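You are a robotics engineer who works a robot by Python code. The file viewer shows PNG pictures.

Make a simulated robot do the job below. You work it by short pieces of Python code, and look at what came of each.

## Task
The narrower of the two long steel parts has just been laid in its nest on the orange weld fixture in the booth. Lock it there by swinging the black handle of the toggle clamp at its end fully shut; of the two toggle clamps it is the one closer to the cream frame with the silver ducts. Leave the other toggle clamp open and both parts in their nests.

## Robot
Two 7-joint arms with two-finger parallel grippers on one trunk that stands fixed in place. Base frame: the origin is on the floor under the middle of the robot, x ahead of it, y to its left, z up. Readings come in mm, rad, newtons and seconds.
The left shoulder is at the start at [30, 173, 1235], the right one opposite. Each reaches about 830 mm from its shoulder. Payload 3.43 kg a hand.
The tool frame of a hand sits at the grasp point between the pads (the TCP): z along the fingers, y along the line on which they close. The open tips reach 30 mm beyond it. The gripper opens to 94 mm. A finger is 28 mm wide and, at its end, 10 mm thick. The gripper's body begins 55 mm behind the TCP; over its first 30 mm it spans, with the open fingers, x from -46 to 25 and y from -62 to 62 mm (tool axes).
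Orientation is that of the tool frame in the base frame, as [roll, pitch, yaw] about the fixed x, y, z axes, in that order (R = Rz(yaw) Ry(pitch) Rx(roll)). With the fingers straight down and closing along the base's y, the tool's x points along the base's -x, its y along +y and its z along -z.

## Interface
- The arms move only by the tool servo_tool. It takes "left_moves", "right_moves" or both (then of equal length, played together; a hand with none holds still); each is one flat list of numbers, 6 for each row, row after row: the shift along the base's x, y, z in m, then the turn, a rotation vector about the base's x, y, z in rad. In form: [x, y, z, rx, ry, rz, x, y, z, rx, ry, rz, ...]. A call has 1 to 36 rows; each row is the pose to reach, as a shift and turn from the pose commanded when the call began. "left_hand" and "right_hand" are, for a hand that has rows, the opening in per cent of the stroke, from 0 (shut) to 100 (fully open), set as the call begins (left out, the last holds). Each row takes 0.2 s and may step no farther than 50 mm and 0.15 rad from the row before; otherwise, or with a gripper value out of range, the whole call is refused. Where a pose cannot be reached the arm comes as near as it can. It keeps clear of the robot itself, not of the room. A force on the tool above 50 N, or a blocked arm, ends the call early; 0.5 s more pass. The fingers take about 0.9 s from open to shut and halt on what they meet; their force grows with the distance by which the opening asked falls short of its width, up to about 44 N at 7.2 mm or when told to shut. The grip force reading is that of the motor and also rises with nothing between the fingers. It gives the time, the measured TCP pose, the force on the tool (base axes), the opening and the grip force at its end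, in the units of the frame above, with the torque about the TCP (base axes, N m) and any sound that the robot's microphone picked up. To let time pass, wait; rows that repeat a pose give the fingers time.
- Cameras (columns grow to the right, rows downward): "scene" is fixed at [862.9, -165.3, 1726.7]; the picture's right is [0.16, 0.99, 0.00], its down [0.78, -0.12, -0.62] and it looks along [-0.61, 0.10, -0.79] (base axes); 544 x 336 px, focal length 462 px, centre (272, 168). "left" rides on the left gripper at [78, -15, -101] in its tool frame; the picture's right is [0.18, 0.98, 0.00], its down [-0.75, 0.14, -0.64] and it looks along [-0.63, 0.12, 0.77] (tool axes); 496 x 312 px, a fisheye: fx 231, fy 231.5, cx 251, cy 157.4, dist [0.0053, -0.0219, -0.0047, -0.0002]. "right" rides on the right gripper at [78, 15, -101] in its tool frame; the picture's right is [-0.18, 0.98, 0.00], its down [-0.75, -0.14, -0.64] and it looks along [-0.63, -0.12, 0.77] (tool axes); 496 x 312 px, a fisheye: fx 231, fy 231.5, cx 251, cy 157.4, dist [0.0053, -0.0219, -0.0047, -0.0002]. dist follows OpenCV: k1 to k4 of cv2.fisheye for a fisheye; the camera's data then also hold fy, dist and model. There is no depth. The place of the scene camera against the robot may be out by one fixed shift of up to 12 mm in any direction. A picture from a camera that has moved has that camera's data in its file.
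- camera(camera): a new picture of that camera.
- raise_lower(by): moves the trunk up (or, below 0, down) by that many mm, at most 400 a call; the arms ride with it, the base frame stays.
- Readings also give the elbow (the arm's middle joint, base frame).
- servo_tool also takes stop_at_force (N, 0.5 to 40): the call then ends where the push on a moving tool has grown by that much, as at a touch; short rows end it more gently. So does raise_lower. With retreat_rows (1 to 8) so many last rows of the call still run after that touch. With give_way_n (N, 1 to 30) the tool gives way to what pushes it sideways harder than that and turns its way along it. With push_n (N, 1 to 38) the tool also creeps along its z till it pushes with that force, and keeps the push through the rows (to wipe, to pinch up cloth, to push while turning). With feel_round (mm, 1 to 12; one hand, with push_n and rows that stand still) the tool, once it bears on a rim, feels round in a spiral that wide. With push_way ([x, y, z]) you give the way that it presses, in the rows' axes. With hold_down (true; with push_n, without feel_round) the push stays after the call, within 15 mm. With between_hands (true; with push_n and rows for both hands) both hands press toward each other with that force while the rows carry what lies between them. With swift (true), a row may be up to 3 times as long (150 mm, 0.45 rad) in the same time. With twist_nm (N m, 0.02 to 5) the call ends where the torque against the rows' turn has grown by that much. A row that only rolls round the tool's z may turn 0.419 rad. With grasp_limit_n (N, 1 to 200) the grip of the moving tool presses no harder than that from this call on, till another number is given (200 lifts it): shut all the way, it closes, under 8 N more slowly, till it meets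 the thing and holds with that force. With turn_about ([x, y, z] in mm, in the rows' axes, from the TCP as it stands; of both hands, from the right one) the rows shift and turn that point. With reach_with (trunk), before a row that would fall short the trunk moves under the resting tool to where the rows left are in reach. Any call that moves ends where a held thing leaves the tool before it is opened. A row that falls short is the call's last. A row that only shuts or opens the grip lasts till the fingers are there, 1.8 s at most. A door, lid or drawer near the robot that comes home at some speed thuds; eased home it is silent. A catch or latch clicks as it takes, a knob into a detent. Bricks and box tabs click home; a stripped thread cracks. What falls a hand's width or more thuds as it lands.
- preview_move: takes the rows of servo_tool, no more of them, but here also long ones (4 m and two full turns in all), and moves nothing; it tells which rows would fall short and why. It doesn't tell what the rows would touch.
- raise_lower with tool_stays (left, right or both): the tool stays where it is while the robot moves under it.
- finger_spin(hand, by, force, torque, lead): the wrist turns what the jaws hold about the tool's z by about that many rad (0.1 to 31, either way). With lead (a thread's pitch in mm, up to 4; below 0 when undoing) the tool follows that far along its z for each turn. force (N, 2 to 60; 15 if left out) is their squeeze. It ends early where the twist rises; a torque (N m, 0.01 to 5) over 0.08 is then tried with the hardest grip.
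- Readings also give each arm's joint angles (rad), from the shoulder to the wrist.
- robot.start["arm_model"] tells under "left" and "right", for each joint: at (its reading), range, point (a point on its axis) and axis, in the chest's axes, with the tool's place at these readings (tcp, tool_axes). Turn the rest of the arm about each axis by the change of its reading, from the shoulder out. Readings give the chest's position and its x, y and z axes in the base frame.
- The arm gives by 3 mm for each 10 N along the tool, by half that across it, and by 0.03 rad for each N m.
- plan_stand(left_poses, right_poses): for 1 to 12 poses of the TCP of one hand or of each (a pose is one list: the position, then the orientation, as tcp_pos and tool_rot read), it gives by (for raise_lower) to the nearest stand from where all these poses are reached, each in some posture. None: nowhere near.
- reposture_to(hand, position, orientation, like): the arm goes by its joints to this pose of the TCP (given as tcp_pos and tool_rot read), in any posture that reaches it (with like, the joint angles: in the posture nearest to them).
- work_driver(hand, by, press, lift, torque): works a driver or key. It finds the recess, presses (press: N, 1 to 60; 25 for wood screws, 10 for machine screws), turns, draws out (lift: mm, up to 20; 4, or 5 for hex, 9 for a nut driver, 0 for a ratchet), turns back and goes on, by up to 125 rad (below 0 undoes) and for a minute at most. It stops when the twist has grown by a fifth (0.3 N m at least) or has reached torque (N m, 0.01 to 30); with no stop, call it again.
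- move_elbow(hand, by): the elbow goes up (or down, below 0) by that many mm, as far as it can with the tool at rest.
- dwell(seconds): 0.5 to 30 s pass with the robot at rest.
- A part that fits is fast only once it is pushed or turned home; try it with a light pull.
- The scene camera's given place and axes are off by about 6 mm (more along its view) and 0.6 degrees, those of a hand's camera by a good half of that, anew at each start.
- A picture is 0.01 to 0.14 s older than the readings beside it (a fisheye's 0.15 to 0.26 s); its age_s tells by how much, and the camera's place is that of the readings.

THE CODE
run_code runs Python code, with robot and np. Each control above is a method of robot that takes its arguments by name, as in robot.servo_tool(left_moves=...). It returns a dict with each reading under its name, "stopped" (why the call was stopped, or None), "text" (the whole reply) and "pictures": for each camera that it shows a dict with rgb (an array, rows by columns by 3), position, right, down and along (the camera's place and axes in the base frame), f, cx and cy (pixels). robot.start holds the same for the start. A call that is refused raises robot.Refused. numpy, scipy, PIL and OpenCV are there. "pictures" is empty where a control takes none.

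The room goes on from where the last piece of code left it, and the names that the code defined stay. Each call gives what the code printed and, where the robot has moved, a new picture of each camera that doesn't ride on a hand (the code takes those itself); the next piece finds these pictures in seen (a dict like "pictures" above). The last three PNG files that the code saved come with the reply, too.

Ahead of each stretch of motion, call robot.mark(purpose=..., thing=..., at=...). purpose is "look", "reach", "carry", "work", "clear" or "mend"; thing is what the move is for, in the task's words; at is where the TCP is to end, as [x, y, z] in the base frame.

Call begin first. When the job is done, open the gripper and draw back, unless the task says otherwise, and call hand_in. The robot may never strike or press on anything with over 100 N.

Request:
begin()

```text
The code runs in /workdir/runs/start0.
clock: 0.0
left_tcp_pos: [416.3, 101.8, 1289.9]
left_tool_rot: [3.141, 0.0, 3.14]
left_force: [-1.1, 0.0, -0.1]
left_torque: [-0.04, 0.01, -0.02]
left_width: 94.2
left_grasp_force: 0.1
left_joint angles: [-0.415, 0.297, -0.042, 1.66, -0.323, 1.33, 0.475]
left_elbow: [147.7, 227.4, 1529.7]
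right_tcp_pos: [447.5, -267.7, 1334.1]
right_tool_rot: [3.14, 0.0, -3.14]
right_force: [-0.9, 0.4, 0.8]
right_torque: [0.02, -0.02, 0.01]
right_width: 93.9
right_grasp_force: 0.1
right_joint angles: [0.127, 0.267, 0.216, 1.372, -0.405, 1.541, 0.101]
right_elbow: [150.3, -281.3, 1516.4]
trunk travel left (down, up): [-352.0, 58.0]
chest position: [0.5, 0.6, 1234.4]
chest axes: [[1.0, 0.0004, 0.0], [-0.0004, 1.0, 0.0], [0.0, 0.0, 1.0]]
at 0 s; pictures: scene
```

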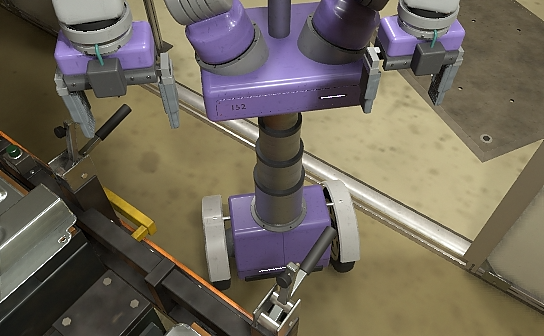

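```python
from PIL import Image
import json
print(robot.start.keys())
P={}
for c in ['scene','left','right']:
    r=robot.camera(camera=c)
    p=r['pictures'][c]; P[c]=p
    print(c,{k:v for k,v in p.items() if k!='rgb'})
    im=Image.fromarray(p['rgb']); im.resize((im.width*3,im.height*3),Image.LANCZOS).save(f'{c}0.png')
print(robot.start['arm_model'])
```

```text
dict_keys(['stopped', 'text', 'clock', 'left_tcp_pos', 'left_tool_rot', 'left_force', 'left_torque', 'left_width', 'left_grasp_force', 'left_joint angles', 'left_elbow', 'right_tcp_pos', 'right_tool_rot', 'right_force', 'right_torque', 'right_width', 'right_grasp_force', 'right_joint angles', 'right_elbow', 'trunk travel left (down, up)', 'chest position', 'chest axes', 'pictures', 'arm_model'])
scene {'position': array([ 862.9, -165.3, 1726.7]), 'right': array([0.158 , 0.9874, 0.    ]), 'down': array([ 0.7756, -0.1241, -0.6189]), 'along': array([-0.6111,  0.0978, -0.7855]), 'f': 461.6, 'cx': 272.0, 'cy': 168.0, 'age_s': 0.036}
left {'position': array([ 338.7,   88.6, 1389.9]), 'right': array([-1.843e-01,  9.829e-01, -5.000e-04]), 'down': array([0.7532, 0.1416, 0.6424]), 'along': array([ 0.6314,  0.118 , -0.7664]), 'f': 231.0, 'cx': 251.0, 'cy': 157.4, 'fy': 231.5, 'dist': array([ 0.0053, -0.0219, -0.0047, -0.0002]), 'model': 'fisheye', 'age_s': 0.188}
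right {'position': array([ 370. , -253.2, 1436.2]), 'right': array([1.846e-01, 9.828e-01, 1.000e-04]), 'down': array([ 0.7535, -0.1415,  0.642 ]), 'along': array([ 0.631 , -0.1185, -0.7667]), 'f': 231.0, 'cx': 251.0, 'cy': 157.4, 'fy': 231.5, 'dist': array([ 0.0053, -0.0219, -0.0047, -0.0002]), 'model': 'fisheye', 'age_s': 0.225}
{'left': {'at': [-0.41521, 0.29601, -0.04171, 1.66051, -0.32219, 1.33029, 0.47508], 'range': [[-2.25147, 2.25147], [-1.46608, 2.05949], [-2.56563, 2.56563], [0.03491, 2.56563], [-2.86234, 2.86234], [-2.00713, 2.00713], [-3.00197, 3.00197]], 'point': [[30.0, 119.2, -148.5], [30.0, 173.4, 0.0], [55.8, 194.5, 90.8], [147.7, 228.4, 297.2], [242.2, 192.5, 307.2], [417.1, 102.7, 259.0], [417.1, 102.7, 189.0]], 'axis': [[0.0, 0.3429, 0.9394], [0.4033, 0.8596, -0.3138], [-0.267, -0.2174, -0.9389], [0.3664, 0.8782, -0.3076], [-0.8639, 0.4439, 0.2382], [0.457, 0.8895, 0.0], [0.0, 0.0, 1.0]], 'slides': [False, False, False, False, False, False, False], 'tcp': [417.1, 102.6, 54.0], 'tool_axes': [[-1.0, -0.0004, 0.0], [-0.0004, 1.0, 0.0], [0.0, 0.0, -1.0]]}, 'right': {'at': [0.12758, 0.26756, 0.21607, 1.37148, -0.40527, 1.5413, 0.10175], 'range': [[-2.25147, 2.25147], [-1.46608, 2.05949], [-2.56563, 2.56563], [0.03491, 2.56563], [-2.86234, 2.86234], [-2.00713, 2.00713], [-3.00197, 3.00197]], 'point': [[30.0, -119.2, -148.5], [30.0, -173.4, 0.0], [55.4, -208.5, 86.5], [148.7, -284.0, 280.9], [245.7, -288.3, 310.7], [447.0, -267.9, 304.7], [447.0, -267.9, 234.7]], 'axis': [[0.0, 0.3429, -0.9394], [0.1272, 0.9317, 0.3401], [0.2622, -0.3623, 0.8944], [-0.0808, 0.9153, 0.3945], [0.9945, 0.1005, -0.0295], [-0.1006, 0.9949, 0.0004], [0.0, 0.0004, -1.0]], 'slides': [False, False, False, False, False, False, False], 'tcp': [447.0, -267.9, 99.7], 'tool_axes': [[-1.0,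 0.0011, 0.0], [0.0011, 1.0, 0.0004], [0.0, 0.0004, -1.0]]}}
at 0 s; pictures: scene0.png, left0.png, right0.png
```

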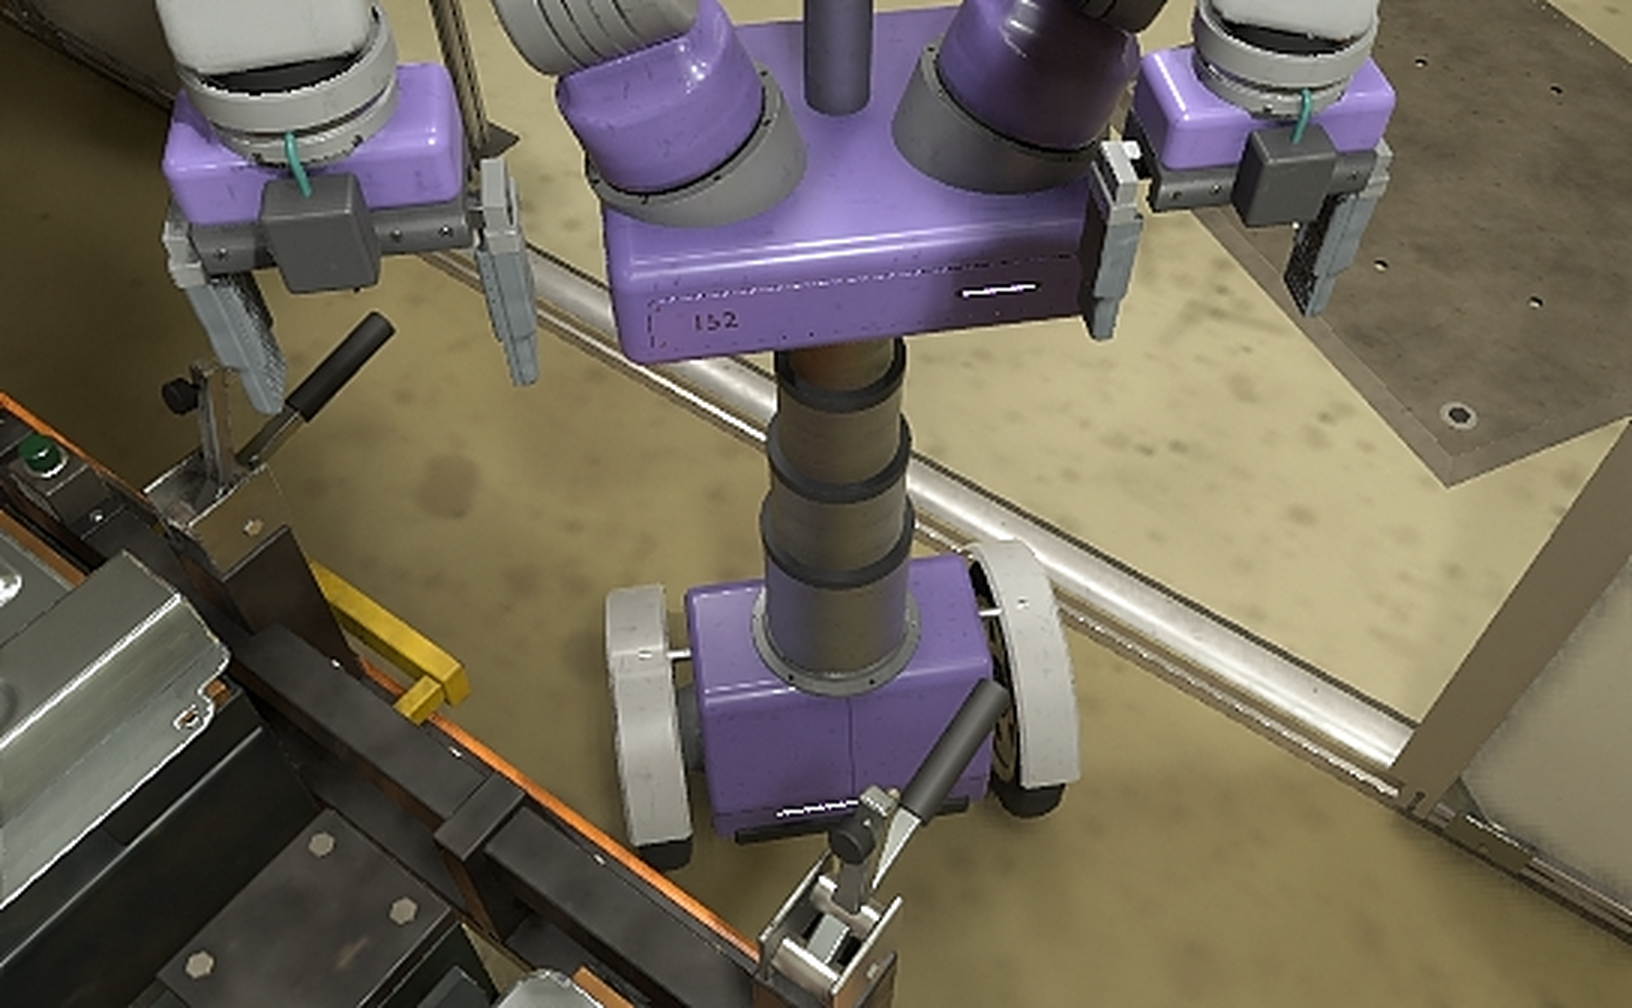

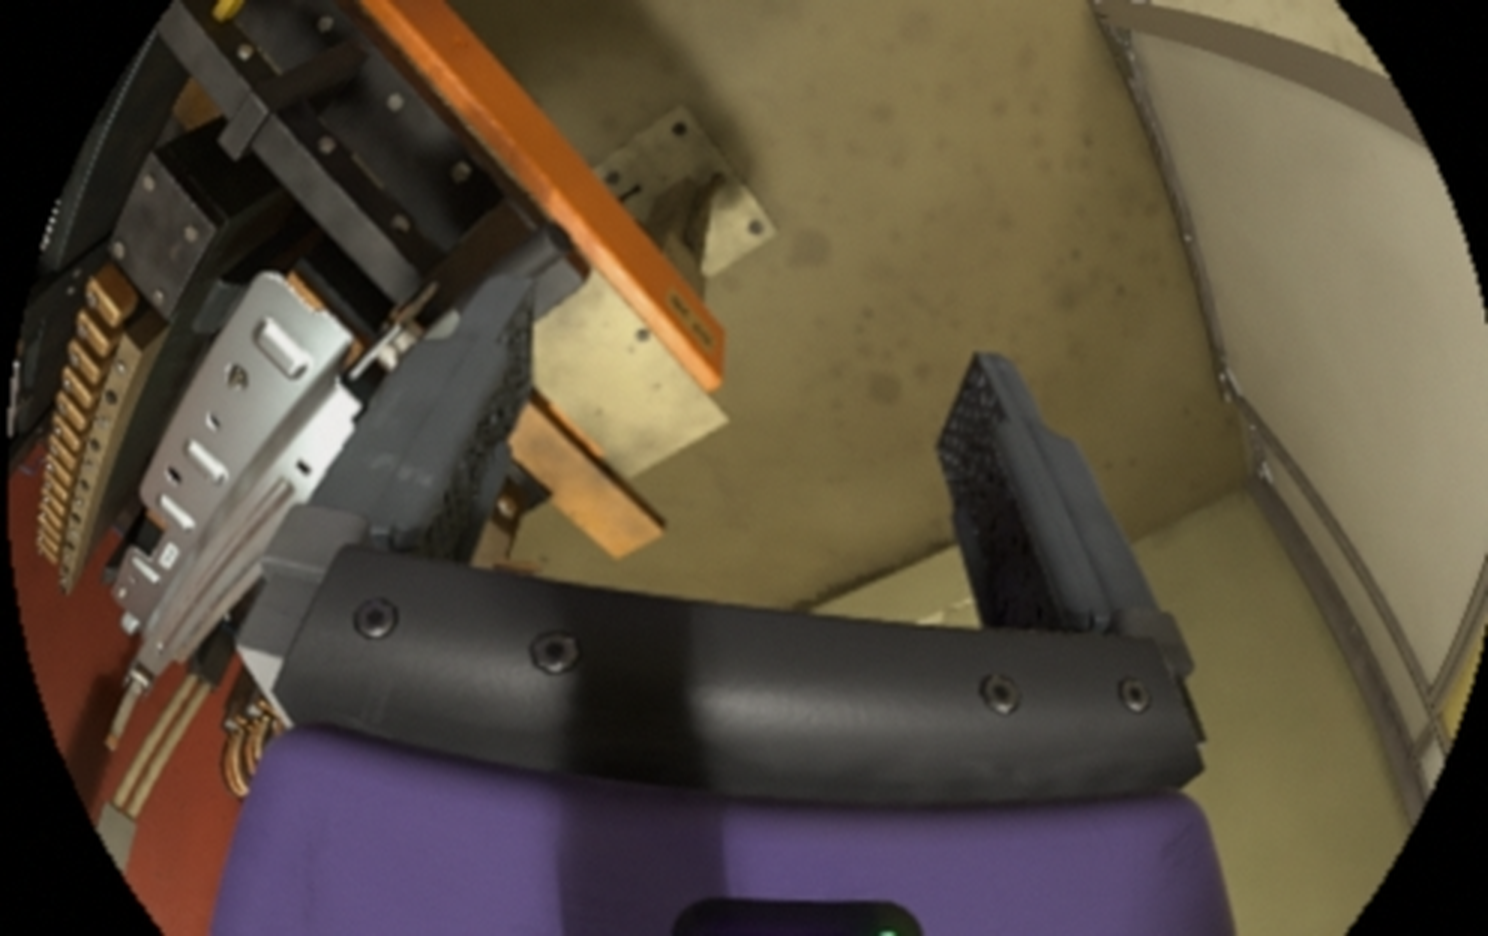

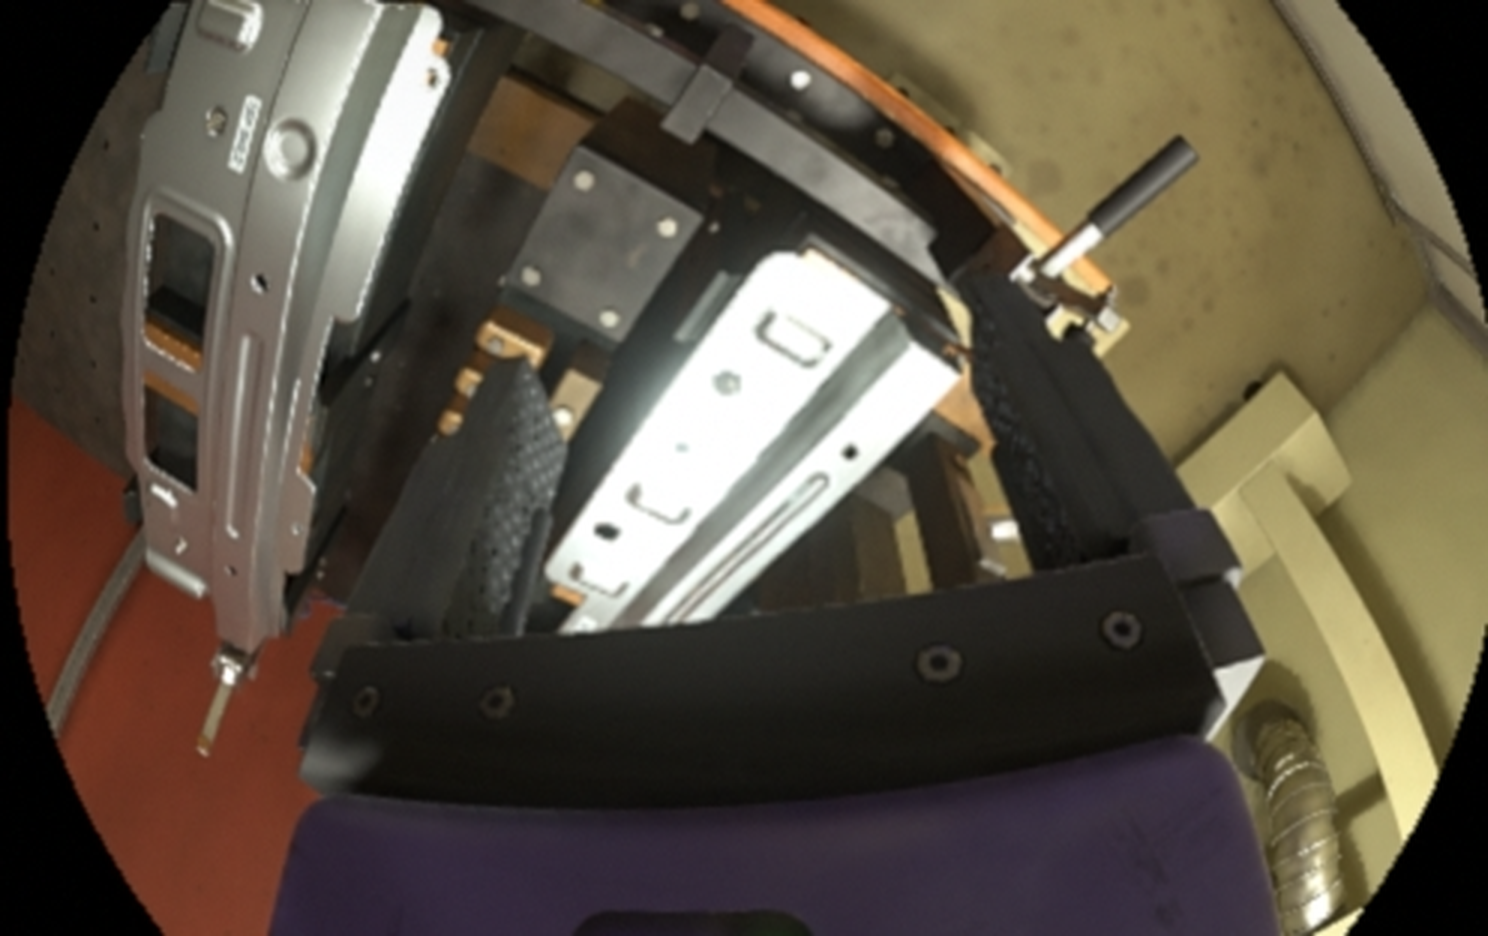

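```python
import cv2
from PIL import ImageDraw
def avg(c,n=6):
    ims=[]
    for i in range(n):
        p=robot.camera(camera=c)['pictures'][c]; ims.append(p['rgb'].astype(float))
    p=dict(p); p['rgb']=np.mean(ims,0).clip(0,255).astype(np.uint8); return p
for c in P: P[c]=avg(c)
def crop(p,box,s,name,gamma=1.0,pts=None,grid=10):
    a=(255*(p['rgb']/255.)**gamma).astype(np.uint8)
    im=Image.fromarray(a).crop(box); im=im.resize((im.width*s,im.height*s),Image.BICUBIC)
    d=ImageDraw.Draw(im)
    for x in range((box[0]//grid+1)*grid,box[2],grid):
        X=(x-box[0]+.5)*s; d.line([X,0,X,8],fill='yellow'); d.text((X+2,8),str(x),fill='yellow')
    for y in range((box[1]//grid+1)*grid,box[3],grid):
        Y=(y-box[1]+.5)*s; d.line([0,Y,8,Y],fill='yellow'); d.text((10,Y-5),str(y),fill='yellow')
    if pts is not None:
        for i,(x,y) in enumerate(pts):
            X=(x-box[0]+.5)*s;Y=(y-box[1]+.5)*s
            d.ellipse([X-3,Y-3,X+3,Y+3],outline='red'); d.text((X+5,Y),str(i),fill='red')
    im.save(name)
crop(P['scene'],(230,216,350,336),9,'a.png',0.8)
crop(P['right'],(295,35,415,145),9,'b.png',0.8)
crop(P['left'],(90,55,220,165),9,'c.png',0.8)
```

```text
at 0 s; pictures: a.png, b.png, c.png
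```

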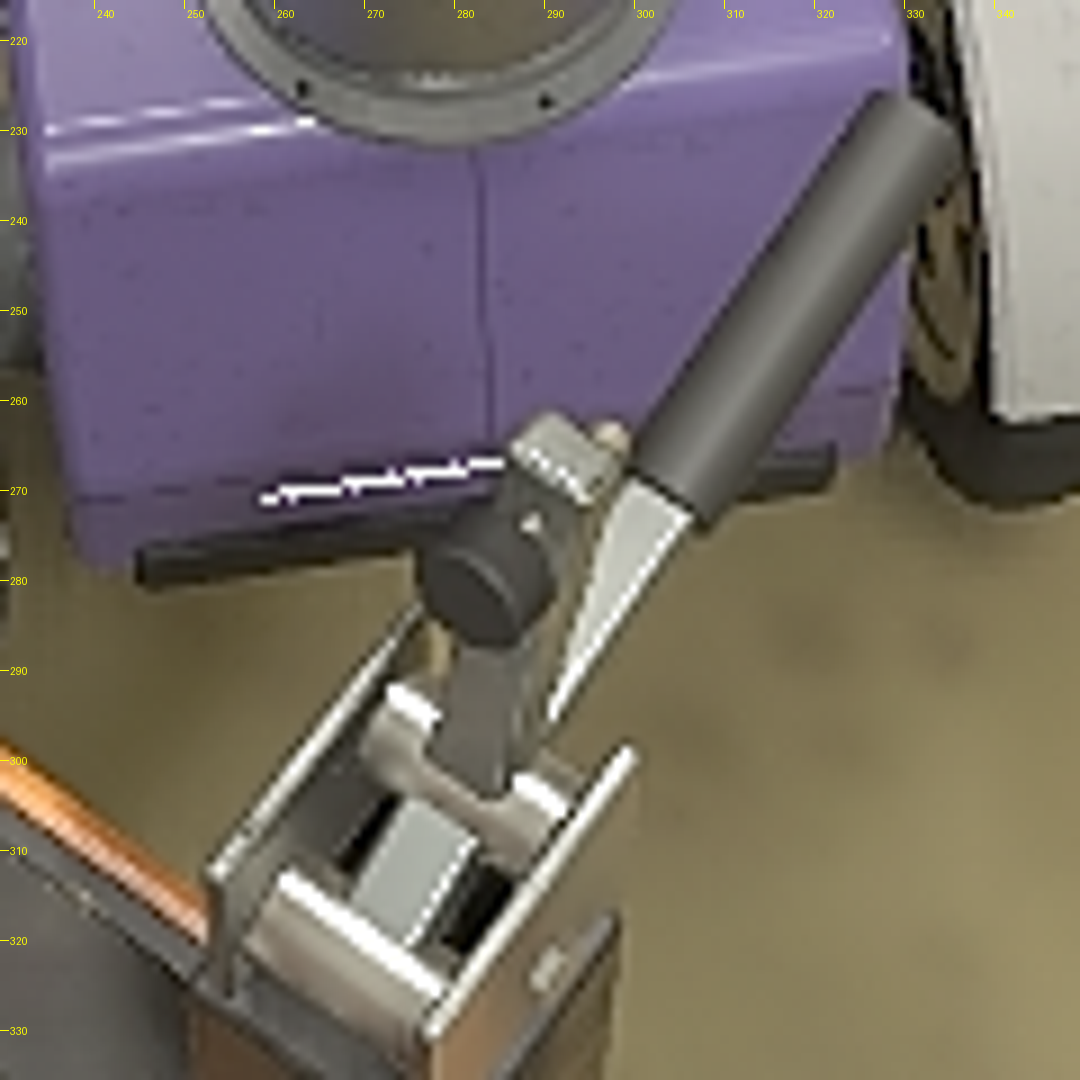

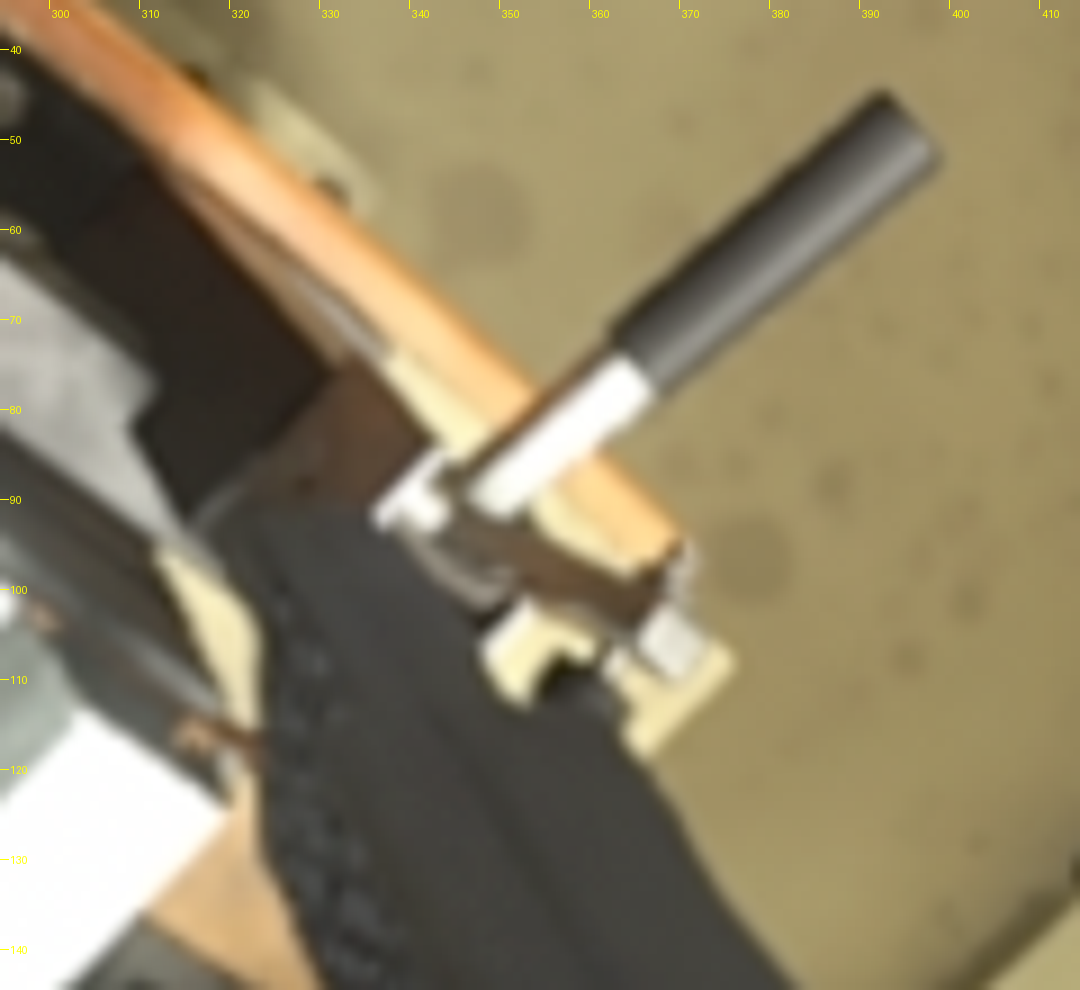

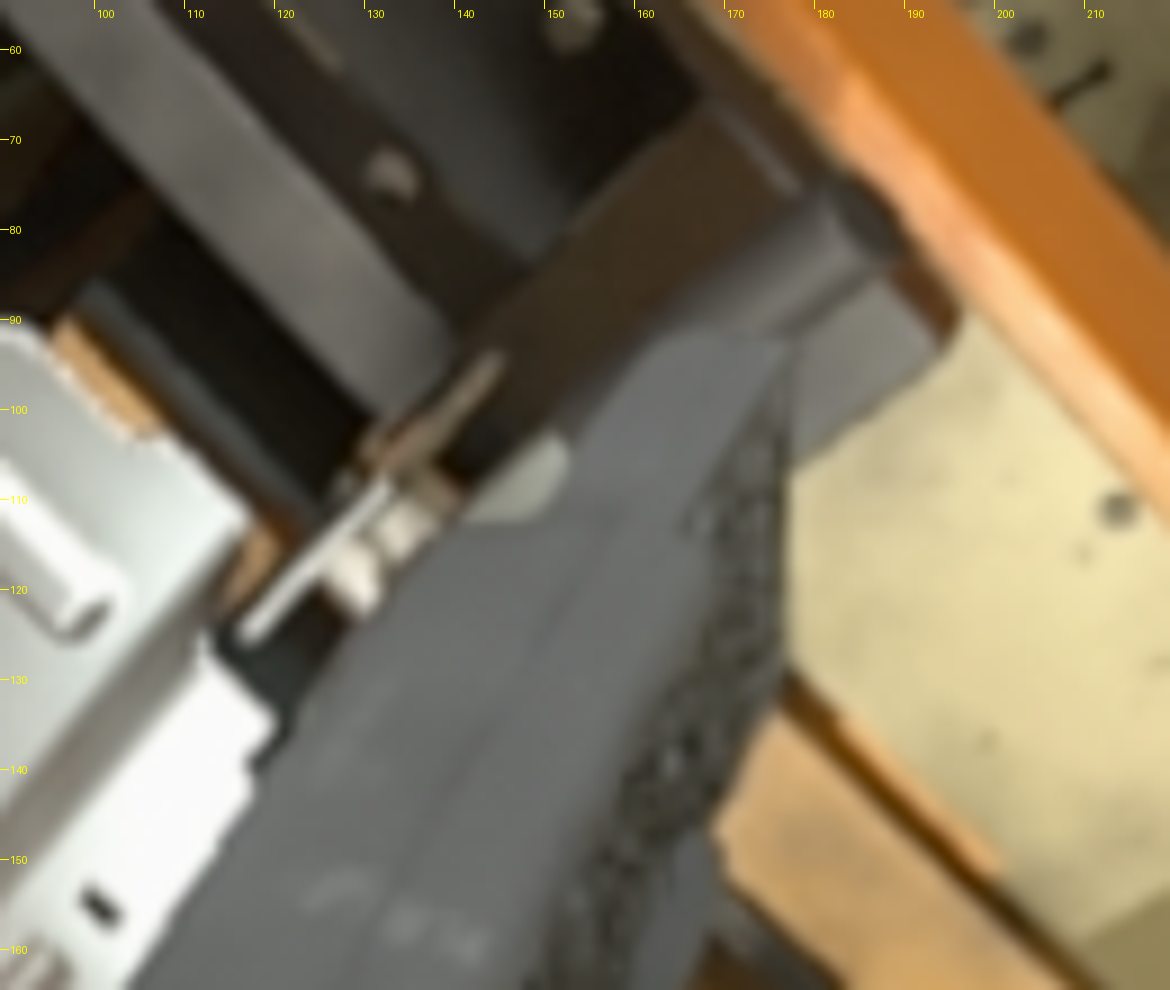

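```python
from scipy.spatial.transform import Rotation as Rot
from scipy.optimize import least_squares
np.set_printoptions(precision=3,suppress=True,linewidth=160)
def ray(p,uv):
    if p.get('model')=='fisheye':
        x=(uv[0]-p['cx'])/p['f']; y=(uv[1]-p['cy'])/p['fy']; td=np.hypot(x,y); k=p['dist']; t=td
        for i in range(30): t=td/(1+k[0]*t**2+k[1]*t**4+k[2]*t**6+k[3]*t**8)
        v=np.array([np.sin(t)*x/td,np.sin(t)*y/td,np.cos(t)])
    else:
        v=np.array([(uv[0]-p['cx'])/p['f'],(uv[1]-p['cy'])/p['f'],1])
    d=v[0]*p['right']+v[1]*p['down']+v[2]*p['along']
    return np.array(p['position'],float),d/np.linalg.norm(d)
def proj(p,X):
    d=np.array(X,float)-p['position']; v=np.array([d@p['right'],d@p['down'],d@p['along']])
    if p.get('model')=='fisheye':
        r=np.hypot(v[0],v[1]); t=np.arctan2(r,v[2]); k=p['dist']; td=t*(1+k[0]*t**2+k[1]*t**4+k[2]*t**6+k[3]*t**8)
        return np.array([p['cx']+p['f']*td*v[0]/r,p['cy']+p['fy']*td*v[1]/r])
    return np.array([p['cx']+p['f']*v[0]/v[2],p['cy']+p['f']*v[1]/v[2]])
def tri(obs):
    A=np.zeros((3,3));b=np.zeros(3)
    for p,uv in obs:
        o,d=ray(p,uv); M=np.eye(3)-np.outer(d,d); A+=M;b+=M@o
    X=np.linalg.solve(A,b)
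    return X,[np.round(proj(p,X)-uv,1) for p,uv in obs]
S,L,R=P['scene'],P['left'],P['right']
print('tip',tri([(S,(331,228.5)),(R,(395.7,48.3)),(L,(185.5,79))]))
print('tip',tri([(S,(331,228.5)),(R,(395.7,48.3))]))
print('grip base',tri([(S,(303.5,271)),(R,(365.3,75))]))
print('arm top',tri([(S,(292.3,266)),(R,(369,106))]))
print('pad',tri([(S,(283.5,279)),(R,(358.5,112))]))
print('bolt top',tri([(S,(297.5,264)),(R,(370,96.5))]))
for n,a,b,c in [('b1',(321.5/3,844/3),(583/3,180/3),(149/3,183/3)),('b2',(403/3,911/3),(668/3,227/3),(191/3,233/3)),('b3',(199/3,965/3),(531/3,275/3),(118/3,248/3))]:
    print(n,tri([(S,np.array(a)-.33),(R,np.array(b)-.33),(L,np.array(c)-.33)]))
crop(S,(30,90,150,210),9,'a.png',0.7)
```

```text
tip (array([ 479.792,    3.53 , 1044.226]), [array([3.3, 0.7]), array([-0.2,  0. ]), array([-2.9, -1.6])])
tip (array([ 478.972,   -1.064, 1048.784]), [array([ 0.8, -0.7]), array([-0.9,  0.3])])
grip base (array([ 539.503,  -59.359, 1030.056]), [array([ 1.2, -0.8]), array([-1.1,  0.3])])
arm top (array([ 565.21 ,  -85.739, 1107.687]), [array([ 1.2, -0.8]), array([-1.2,  0.3])])
pad (array([ 579.864, -101.501, 1099.668]), [array([ 1.1, -0.6]), array([-0.9,  0.3])])
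bolt top (array([ 555.634,  -76.036, 1091.178]), [array([ 0.8, -0.5]), array([-0.7,  0.2])])
b1 (array([ 476.6  , -395.212,  960.315]), [array([2.1, 2. ]), array([0.2, 0.5]), array([-1.5, -1.1])])
b2 (array([ 525.319, -345.723,  960.21 ]), [array([2.9, 1.8]), array([-0.3,  0.4]), array([-1.6, -1. ])])
b3 (array([ 538.217, -458.449,  959.625]), [array([2.3, 1.6]), array([-0.3,  0.3]), array([-1. , -0.6])])
at 0 s; pictures: a.png
```

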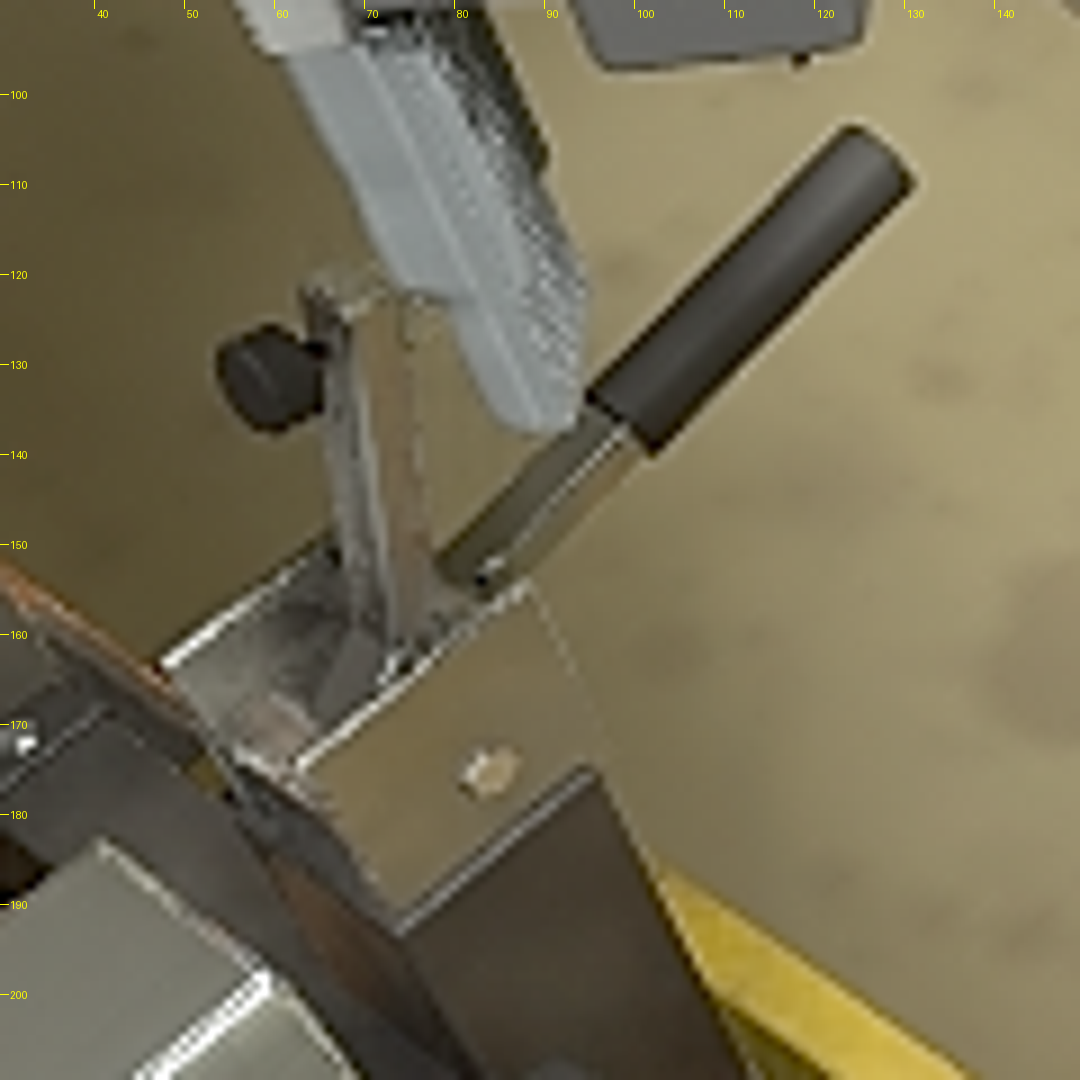

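```python
az=np.radians(-44.3)
U=np.array([np.cos(az),np.sin(az),0]); W=np.array([-np.sin(az),np.cos(az),0]); Z=np.array([0,0,1.])
O=np.array([539.5,-59.4,0])
def loc(X): d=np.array(X)-O; return np.array([d@U,d@W,d[2]])
def glob(l): return O+l[0]*U+l[1]*W+l[2]*Z
def onw(p,uv,w):
    o,d=ray(p,uv); t=(w-(o-O)@W)/(d@W); return loc(o+t*d)
def onz(p,uv,z):
    o,d=ray(p,uv); t=(z-o[2])/d[2]; return loc(o+t*d)
for X in [[479,-1,1048.8],[539.5,-59.4,1030],[565.2,-85.7,1107.7],[579.9,-101.5,1099.7],[555.6,-76,1091.2]]: print(loc(X))
print('cams',loc(S['position']),loc(L['position']),loc(R['position']))
X,e=tri([(S,(276.5,282.5)),(R,(344,84.5))]); print('-plate rear top',loc(X),e)
X,e=tri([(L,(132,108.5)),(R,(344,84.5))]); print('-plate rear top',loc(X),e)
for z in [1025,1030,1035,1040]:
    print(z,[onz(S,uv,z) for uv in [(253.5,312.5),(277.5,330),(299.5,299),(276.5,282.5)]], onz(L,(132,108.5),z),onz(L,(116.5,125.5),z))
for w in [-20,-25]:
    print(w,[onw(R,uv,w) for uv in [(344,84.5),(333,75),(328.5,88),(315,93)]])
    print(w,[onw(L,uv,w) for uv in [(132,108.5),(116.5,125.5),(145,94),(131,104),(128,108.5)]])
for w in [22,25,28]:
    print(w,[onw(S,uv,w) for uv in [(290.3,323.3),(299.5,299),(297.5,317),(277.5,330)]])
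crop(R,(305,60,375,125),15,'b.png',0.5,grid=5)
crop(S,(245,255,315,336),13,'a.png',0.7,grid=5)
```

```text
[ -84.087   -0.458 1048.8  ]
[   0.    0. 1030.]
[  36.762   -0.873 1107.7  ]
[  58.317   -1.915 1099.7  ]
[  23.116   -0.636 1091.2  ]
cams [ 305.417  150.076 1726.7  ] [-247.077  -34.319 1389.9  ] [  14.043 -257.083 1436.2  ]
-plate rear top [  43.787  -23.576 1033.991] [array([ 1.1, -0.6]), array([-1. ,  0.3])]
-plate rear top [  43.261  -17.093 1026.976] [array([-0. , -0.7]), array([0.2, 0.6])]
1025 [array([ 103.587,  -27.48 , 1025.   ]), array([ 104.359,   18.418, 1025.   ]), array([  44.138,   18.949, 1025.   ]), array([  42.307,  -26.659, 1025.   ])] [  45.952  -16.072 1025.   ] [ 108.095  -15.395 1025.   ]
1030 [array([ 105.025,  -26.215, 1030.   ]), array([ 105.792,   19.356, 1030.   ]), array([  46.   ,   19.883, 1030.   ]), array([  44.182,  -25.399, 1030.   ])] [  41.937  -16.323 1030.   ] [ 103.228  -15.654 1030.   ]
1035 [array([ 106.463,  -24.949, 1035.   ]), array([ 107.224,   20.294, 1035.   ]), array([  47.862,   20.817, 1035.   ]), array([  46.057,  -24.14 , 1035.   ])] [  37.922  -16.573 1035.   ] [  98.361  -15.913 1035.   ]
1040 [array([ 107.902,  -23.684, 1040.   ]), array([ 108.657,   21.232, 1040.   ]), array([  49.723,   21.752, 1040.   ]), array([  47.931,  -22.881, 1040.   ])] [  33.907  -16.823 1040.   ] [  93.495  -16.173 1040.   ]
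-20 [array([  42.37 ,  -20.   , 1029.861]), array([ 46.668, -20.   , 966.924]), array([ 73.204, -20.   , 991.494]), array([106.633, -20.   , 958.921])]
-20 [array([ -17.12 ,  -20.   , 1103.542]), array([  21.665,  -20.   , 1113.797]), array([ -29.132,  -20.   , 1068.64 ]), array([144.05 , -20.   , 892.473]), array([100.291, -20.   , 967.514])]
-25 [array([  41.773,  -25.   , 1038.431]), array([ 45.98 , -25.   , 976.821]), array([  71.957,  -25.   , 1000.873]), array([104.68 , -25.   , 968.987])]
-25 [array([ -97.416,  -25.   , 1203.533]), array([ -72.174,  -25.   , 1210.207]), array([-105.234,  -25.   , 1180.817]), array([   7.476,  -25.   , 1066.164]), array([ -21.002,  -25.   , 1115.003])]
22 [array([ 72.712,  22.   , 986.973]), array([  50.218,   22.   , 1041.329]), array([ 49.745,  22.   , 964.174]), array([ 109.83 ,   22.   , 1044.092])]
25 [array([  78.163,   25.   , 1004.3  ]), array([  56.196,   25.   , 1057.383]), array([ 55.734,  25.   , 982.035]), array([ 114.411,   25.   , 1060.081])]
28 [array([  83.614,   28.   , 1021.627]), array([  62.174,   28.   , 1073.436]), array([ 61.723,  28.   , 999.896]), array([ 118.992,   28.   , 1076.071])]
at 0 s; pictures: b.png, a.png
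```

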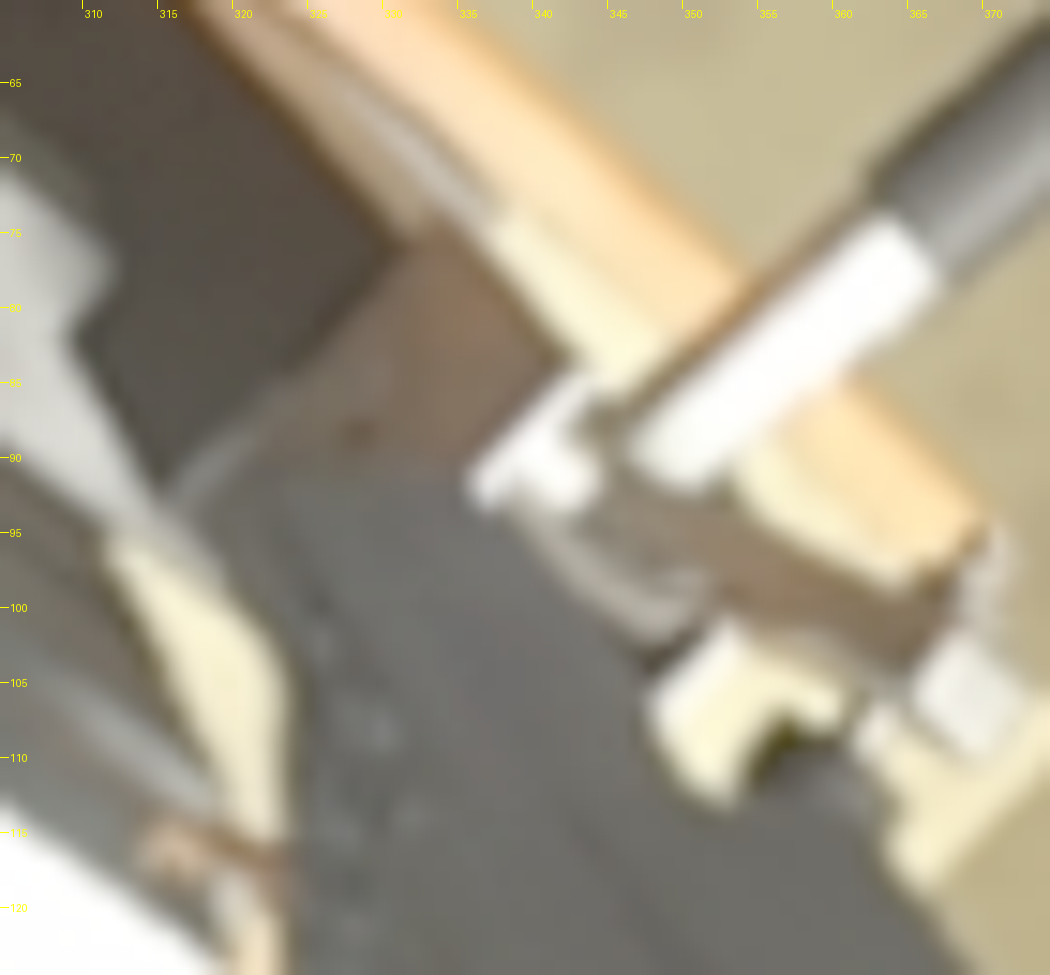

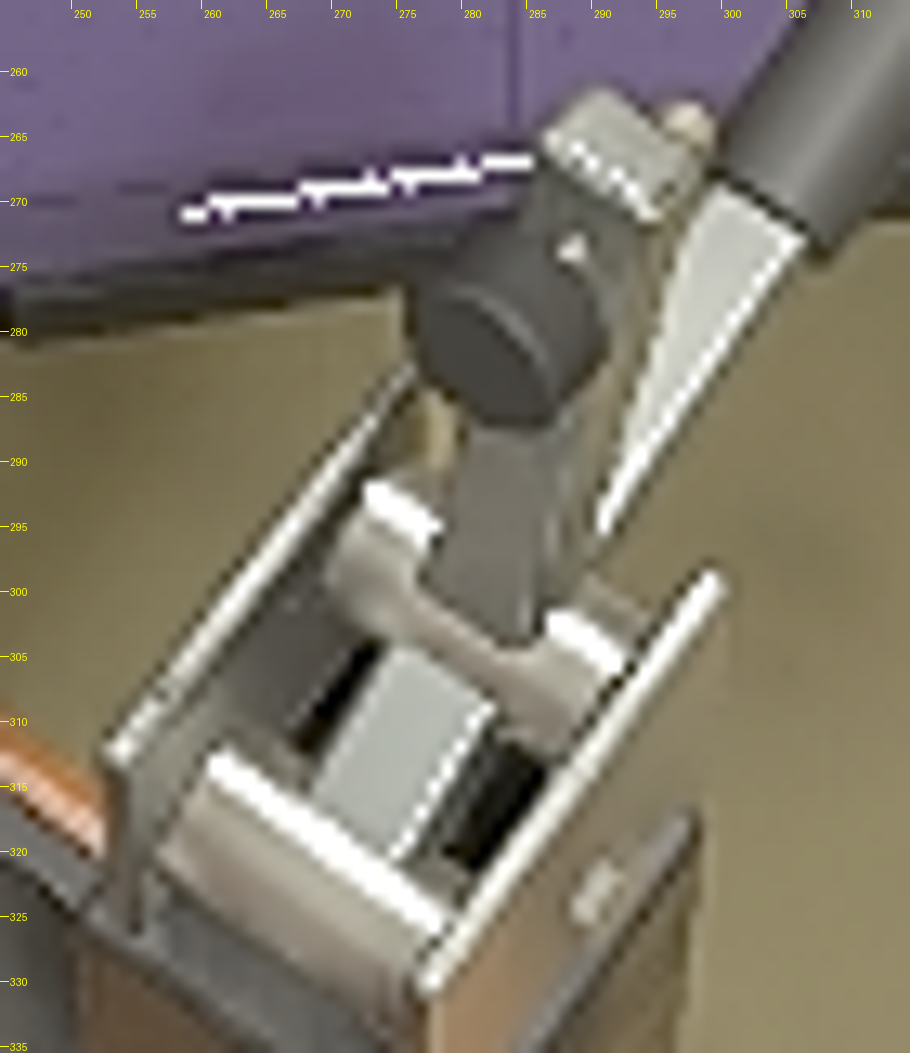

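```python
for z in [1000,1005,1010,1015,1020,1025]:
    print(z,'hub2',onz(S,(269.5,323.5),z),'hub1',onz(S,(281,302.2),z),'R hub1',onz(R,(341,91),z),'L hubs',onz(L,(135,112),z),onz(L,(128,119),z))
f=lambda a:np.array(a)/3-.33
print('part pin',[ (loc(X),e) for X,e in [tri([(R,f((727,382))),(L,f((236,377)))])]])
print('part hole',[ (loc(X),e) for X,e in [tri([(R,f((850,452))),(L,f((304,468)))])]])
print('part hole2',[ (loc(X),e) for X,e in [tri([(R,f((606,530))),(L,f((174,473)))])]])
print('part corner',[ (loc(X),e) for X,e in [tri([(R,f((890,305))),(L,f((352,338)))])]])
print('orange end',[ (loc(X),e) for X,e in [tri([(R,f((1112,290))),(L,f((718,388)))])]])
def Rtool(pitch):
    # tool z pitched 'pitch' deg below +U, y along W
    a=np.radians(pitch); z=np.cos(a)*U-np.sin(a)*Z; y=W; x=np.cross(y,z)
    return Rot.from_matrix(np.c_[x,y,z])
piv=np.array([92,0,1009.5]); th0=12.5
def hp(th,r): a=np.radians(th); return glob(piv+r*np.array([-np.cos(a),0,np.sin(a)]))
p0=np.array(robot.start['left_tcp_pos']); R0=Rot.from_euler('xyz',robot.start['left_tool_rot'])
def rows(poses,p0,R0):
    return [float(v) for p,Rr in poses for v in np.r_[(np.array(p)-p0)/1000,(Rr*R0.inv()).as_rotvec()]]
for off in [0,15,30]:
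    for end in [100,125,150]:
        g=hp(th0,152); Rg=Rtool(th0+off); pre=g-80*Rg.as_matrix()[:,2]
        poses=[(pre,Rg),(g,Rg)]+[(hp(t,152),Rtool(t+off)) for t in np.linspace(th0,end,12)[1:]]
        print(off,end,robot.preview_move(left_moves=rows(poses,p0,R0))['text'])
```

```text
1000 hub2 [  96.068   -2.483 1000.   ] hub1 [  56.773   -7.404 1000.   ] R hub1 [  59.631    2.699 1000.   ] L hubs [  67.039   -4.88  1000.   ] [  94.436   -5.072 1000.   ]
1005 hub2 [  97.509   -1.433 1005.   ] hub1 [  58.484   -6.321 1005.   ] R hub1 [  59.108   -0.279 1005.   ] L hubs [  63.011   -5.257 1005.   ] [  90.056   -5.447 1005.   ]
1010 hub2 [  98.949   -0.384 1010.   ] hub1 [  60.195   -5.237 1010.   ] R hub1 [  58.586   -3.256 1010.   ] L hubs [  58.983   -5.635 1010.   ] [  85.677   -5.823 1010.   ]
1015 hub2 [ 100.39     0.666 1015.   ] hub1 [  61.906   -4.153 1015.   ] R hub1 [  58.063   -6.234 1015.   ] L hubs [  54.955   -6.012 1015.   ] [  81.297   -6.198 1015.   ]
1020 hub2 [ 101.83     1.716 1020.   ] hub1 [  63.616   -3.07  1020.   ] R hub1 [  57.541   -9.212 1020.   ] L hubs [  50.927   -6.39  1020.   ] [  76.918   -6.573 1020.   ]
1025 hub2 [ 103.271    2.765 1025.   ] hub1 [  65.327   -1.986 1025.   ] R hub1 [  57.018  -12.19  1025.   ] L hubs [  46.899   -6.767 1025.   ] [  72.538   -6.948 1025.   ]
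part pin [(array([ 288.769, -100.158,  944.766]), [array([0.4, 1.2]), array([-0.1, -1.2])])]
part hole [(array([265.29 ,   6.956, 987.771]), [array([0.3, 0.9]), array([-0. , -0.9])])]
part hole2 [(array([ 511.825, -107.804,  937.314]), [array([0.2, 0.8]), array([-0. , -0.8])])]
part corner [(array([154.13 , -33.696, 942.218]), [array([0.1, 0.2]), array([-0. , -0.3])])]
orange end [(array([ 33.131, 291.315, 714.35 ]), [array([0.7, 2.2]), array([-0.1, -2.5])])]
0 100 left hand would fall short: row 12, 13 (row 12: the arm is stretched; short by 23.0 mm and 0.14 rad; no clear posture reaches the last pose from here; with reach_with the robot looks for a place from which the rows are in reach)
0 125 left hand would fall short: row 10, 11, 12, 13 (row 10: the arm is stretched; short by 29.0 mm and 0.175 rad; no clear posture reaches the last pose from here; with reach_with the robot looks for a place from which the rows are in reach)
0 150 left hand would fall short: row 8, 9, 10, 11, 12, 13 (row 8: the arm is stretched; short by 12.0 mm and 0.07 rad; no clear posture reaches the last pose from here; with reach_with the robot looks for a place from which the rows are in reach)
15 100 left hand would fall short: row 10, 11, 12, 13 (row 10: the arm is stretched; short by 4.0 mm and 0.017 rad; no clear posture reaches the last pose from here; with reach_with the robot looks for a place from which the rows are in reach)
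15 125 left hand would fall short: row 9, 10, 11, 12, 13 (row 9: the arm is stretched; short by 23.0 mm and 0.157 rad; no clear posture reaches the last pose from here; with reach_with the robot looks for a place from which the rows are in reach)
15 150 left hand would fall short: row 8, 9, 10, 11, 12, 13 (row 8: the arm is stretched; short by 33.0 mm and 0.209 rad; no clear posture reaches the last pose from here; with reach_with the robot looks for a place from which the rows are in reach)
30 100 left hand would fall short: row 9, 10, 11, 12, 13 (row 9: the arm is stretched; short by 6.0 mm and 0.035 rad; no clear posture reaches the last pose from here; with reach_with the robot looks for a place from which the rows are in reach)
30 125 left hand would fall short: row 8, 9, 10, 11, 12, 13 (row 8: the arm is stretched; short by 20.0 mm and 0.122 rad; no clear posture reaches the last pose from here; with reach_with the robot looks for a place from which the rows are in reach)
30 150 left hand would fall short: row 7, 8, 9, 10, 11, 12, 13 (row 7: the arm is stretched; short by 23.0 mm and 0.14 rad; no clear posture reaches the last pose from here; with reach_with the robot looks for a place from which the rows are in reach)
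at 0 s; pictures: scene
```

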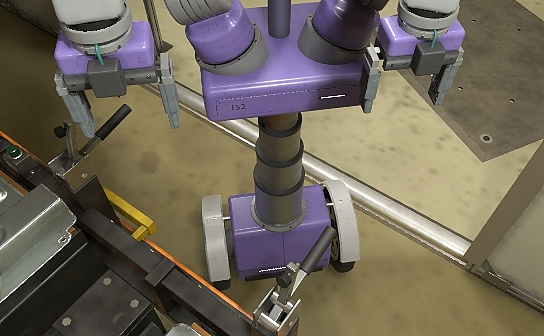

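```python
piv=np.array([98,0,1008.5])
for off in [-12.5,-25,-40,-55]:
    g=hp(th0,155); Rg=Rtool(th0+off); pre=g-80*Rg.as_matrix()[:,2]
    ths=np.arange(20,161,10)
    poses=[(pre,Rg),(g,Rg)]+[(hp(t,155),Rtool(t+off)) for t in ths]
    r=robot.preview_move(left_moves=rows(poses,p0,R0))
    print(off,pre,r['text'])
print(r.keys())
print({i+3:t for i,t in enumerate(ths)})
```

```text
-12.5 [ 444.08    33.717 1042.048] left hand would fall short: row 11, 12, 13, 14, 15, 16, 17 (row 11: the arm is stretched; short by 28.0 mm and 0.175 rad; no clear posture reaches the last pose from here; with reach_with the robot looks for a place from which the rows are in reach)
-25 [ 445.437   32.392 1024.733] left hand would fall short: row 11, 12, 13, 14, 15, 16, 17 (row 11: the arm is stretched; short by 9.0 mm and 0.035 rad; no clear posture reaches the last pose from here; with reach_with the robot looks for a place from which the rows are in reach)
-40 [ 450.549   27.404 1005.108] left hand would fall short: row 12, 13, 14, 15, 16, 17 (row 12: the arm is stretched; short by 11.0 mm and 0.07 rad; no clear posture reaches the last pose from here; with reach_with the robot looks for a place from which the rows are in reach)
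-55 [459.122  19.038 988.001] left hand would fall short: row 1, 13, 14, 15, 16, 17 (row 1: joint 4 at its end (1 is at the shoulder); short by 158.0 mm and 1.204 rad; no clear posture reaches the last pose from here; with reach_with the robot looks for a place from which the rows are in reach)
dict_keys(['stopped', 'text', 'left hand would fall short', 'pictures'])
{3: np.int64(20), 4: np.int64(30), 5: np.int64(40), 6: np.int64(50), 7: np.int64(60), 8: np.int64(70), 9: np.int64(80), 10: np.int64(90), 11: np.int64(100), 12: np.int64(110), 13: np.int64(120), 14: np.int64(130), 15: np.int64(140), 16: np.int64(150), 17: np.int64(160)}
at 0 s; pictures: scene
```

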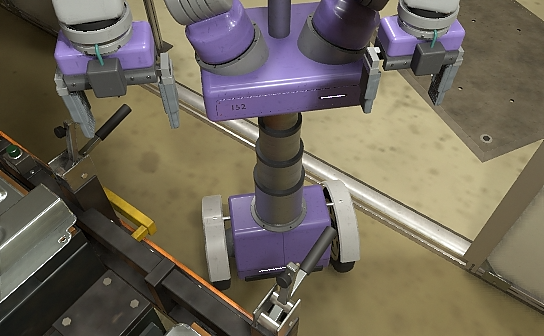

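```python
print('other tip',onz(S,(127.5,106.5),1049),glob(onz(S,(127.5,106.5),1049)),'arm top',glob(onz(S,(68,121.5),1108)))
print('crossbar',[ (loc(X),e) for X,e in [tri([(S,f((497,773))),(R,f((703,66))),(L,f((252,93)))])]])
def Rside(th,tilt=0,lean=0):
    a=np.radians(th); x=-np.cos(a)*U+np.sin(a)*Z; z=W; y=np.cross(z,x)
    return Rot.from_matrix(np.c_[x,y,z])*Rot.from_euler('x',tilt,degrees=True)*Rot.from_euler('y',-lean,degrees=True)
q0=np.array(robot.start['right_tcp_pos']); Q0=Rot.from_euler('xyz',robot.start['right_tool_rot'])
for tilt,lean in [(0,0),(20,0),(35,0),(20,20),(0,20)]:
    g=hp(th0,160); Rg=Rside(th0,tilt,lean); pre=g-90*Rg.as_matrix()[:,2]
    poses=[(pre,Rg),(g,Rg)]+[(hp(t,160),Rside(t,tilt,lean)) for t in ths]
    r=robot.preview_move(right_moves=rows(poses,q0,Q0))
    print(tilt,lean,Rg.as_matrix()[:,2],pre,r['text'])
```

```text
other tip [ -90.468 -498.575 1049.   ] [ 126.541 -353.043 1049.   ] arm top [ 213.482 -444.273 1108.   ]
crossbar [(array([  82.64 , -255.4  ,  913.622]), [array([2.2, 1.7]), array([-0. ,  0.3]), array([-1.5, -1.1])])]
0 0 [0.698 0.716 0.   ] [ 434.984  -83.159 1043.13 ] right hand would fall short: row 15 (row 15: the arm is stretched; short by 26.0 mm and 5.55 rad; another posture of the arm reaches the last pose; with reach_with the robot looks for a place from which the rows are in reach)
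20 0 [ 0.603  0.724 -0.334] [ 443.543  -83.928 1073.182] right hand would fall short: row 15, 16, 17 (row 15: the arm is stretched; short by 5.0 mm and 0.017 rad; the last pose is in reach with the trunk moved by -100.0 mm; with reach_with the robot looks for a place from which the rows are in reach)
35 0 [ 0.483  0.673 -0.56 ] [ 454.348  -79.314 1093.529] right hand would fall short: row 13, 14, 15, 16, 17 (row 13: the arm is stretched; short by 24.0 mm and 0.157 rad; no clear posture reaches the last pose from here; with reach_with the robot looks for a place from which the rows are in reach)
20 20 [ 0.806  0.447 -0.388] [ 425.31   -59.008 1078.033] right hand would fall short: row 1, 14, 15, 16, 17 (row 1: joint 4 at its end (1 is at the shoulder); short by 20.0 mm and 0.105 rad; no clear posture reaches the last pose from here; with reach_with the robot looks for a place from which the rows are in reach)
0 20 [ 0.895  0.439 -0.074] [ 417.267  -58.286 1049.793] right hand would fall short: row 16, 17 (row 16: the arm is stretched; short by 18.0 mm and 0.157 rad; no clear posture reaches the last pose from here; it does with the tool turned by [-0.227, 0.052, -0.471] rad about the base axes; with reach_with the robot looks for a place from which the rows are in reach)
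at 0 s; pictures: scene
```

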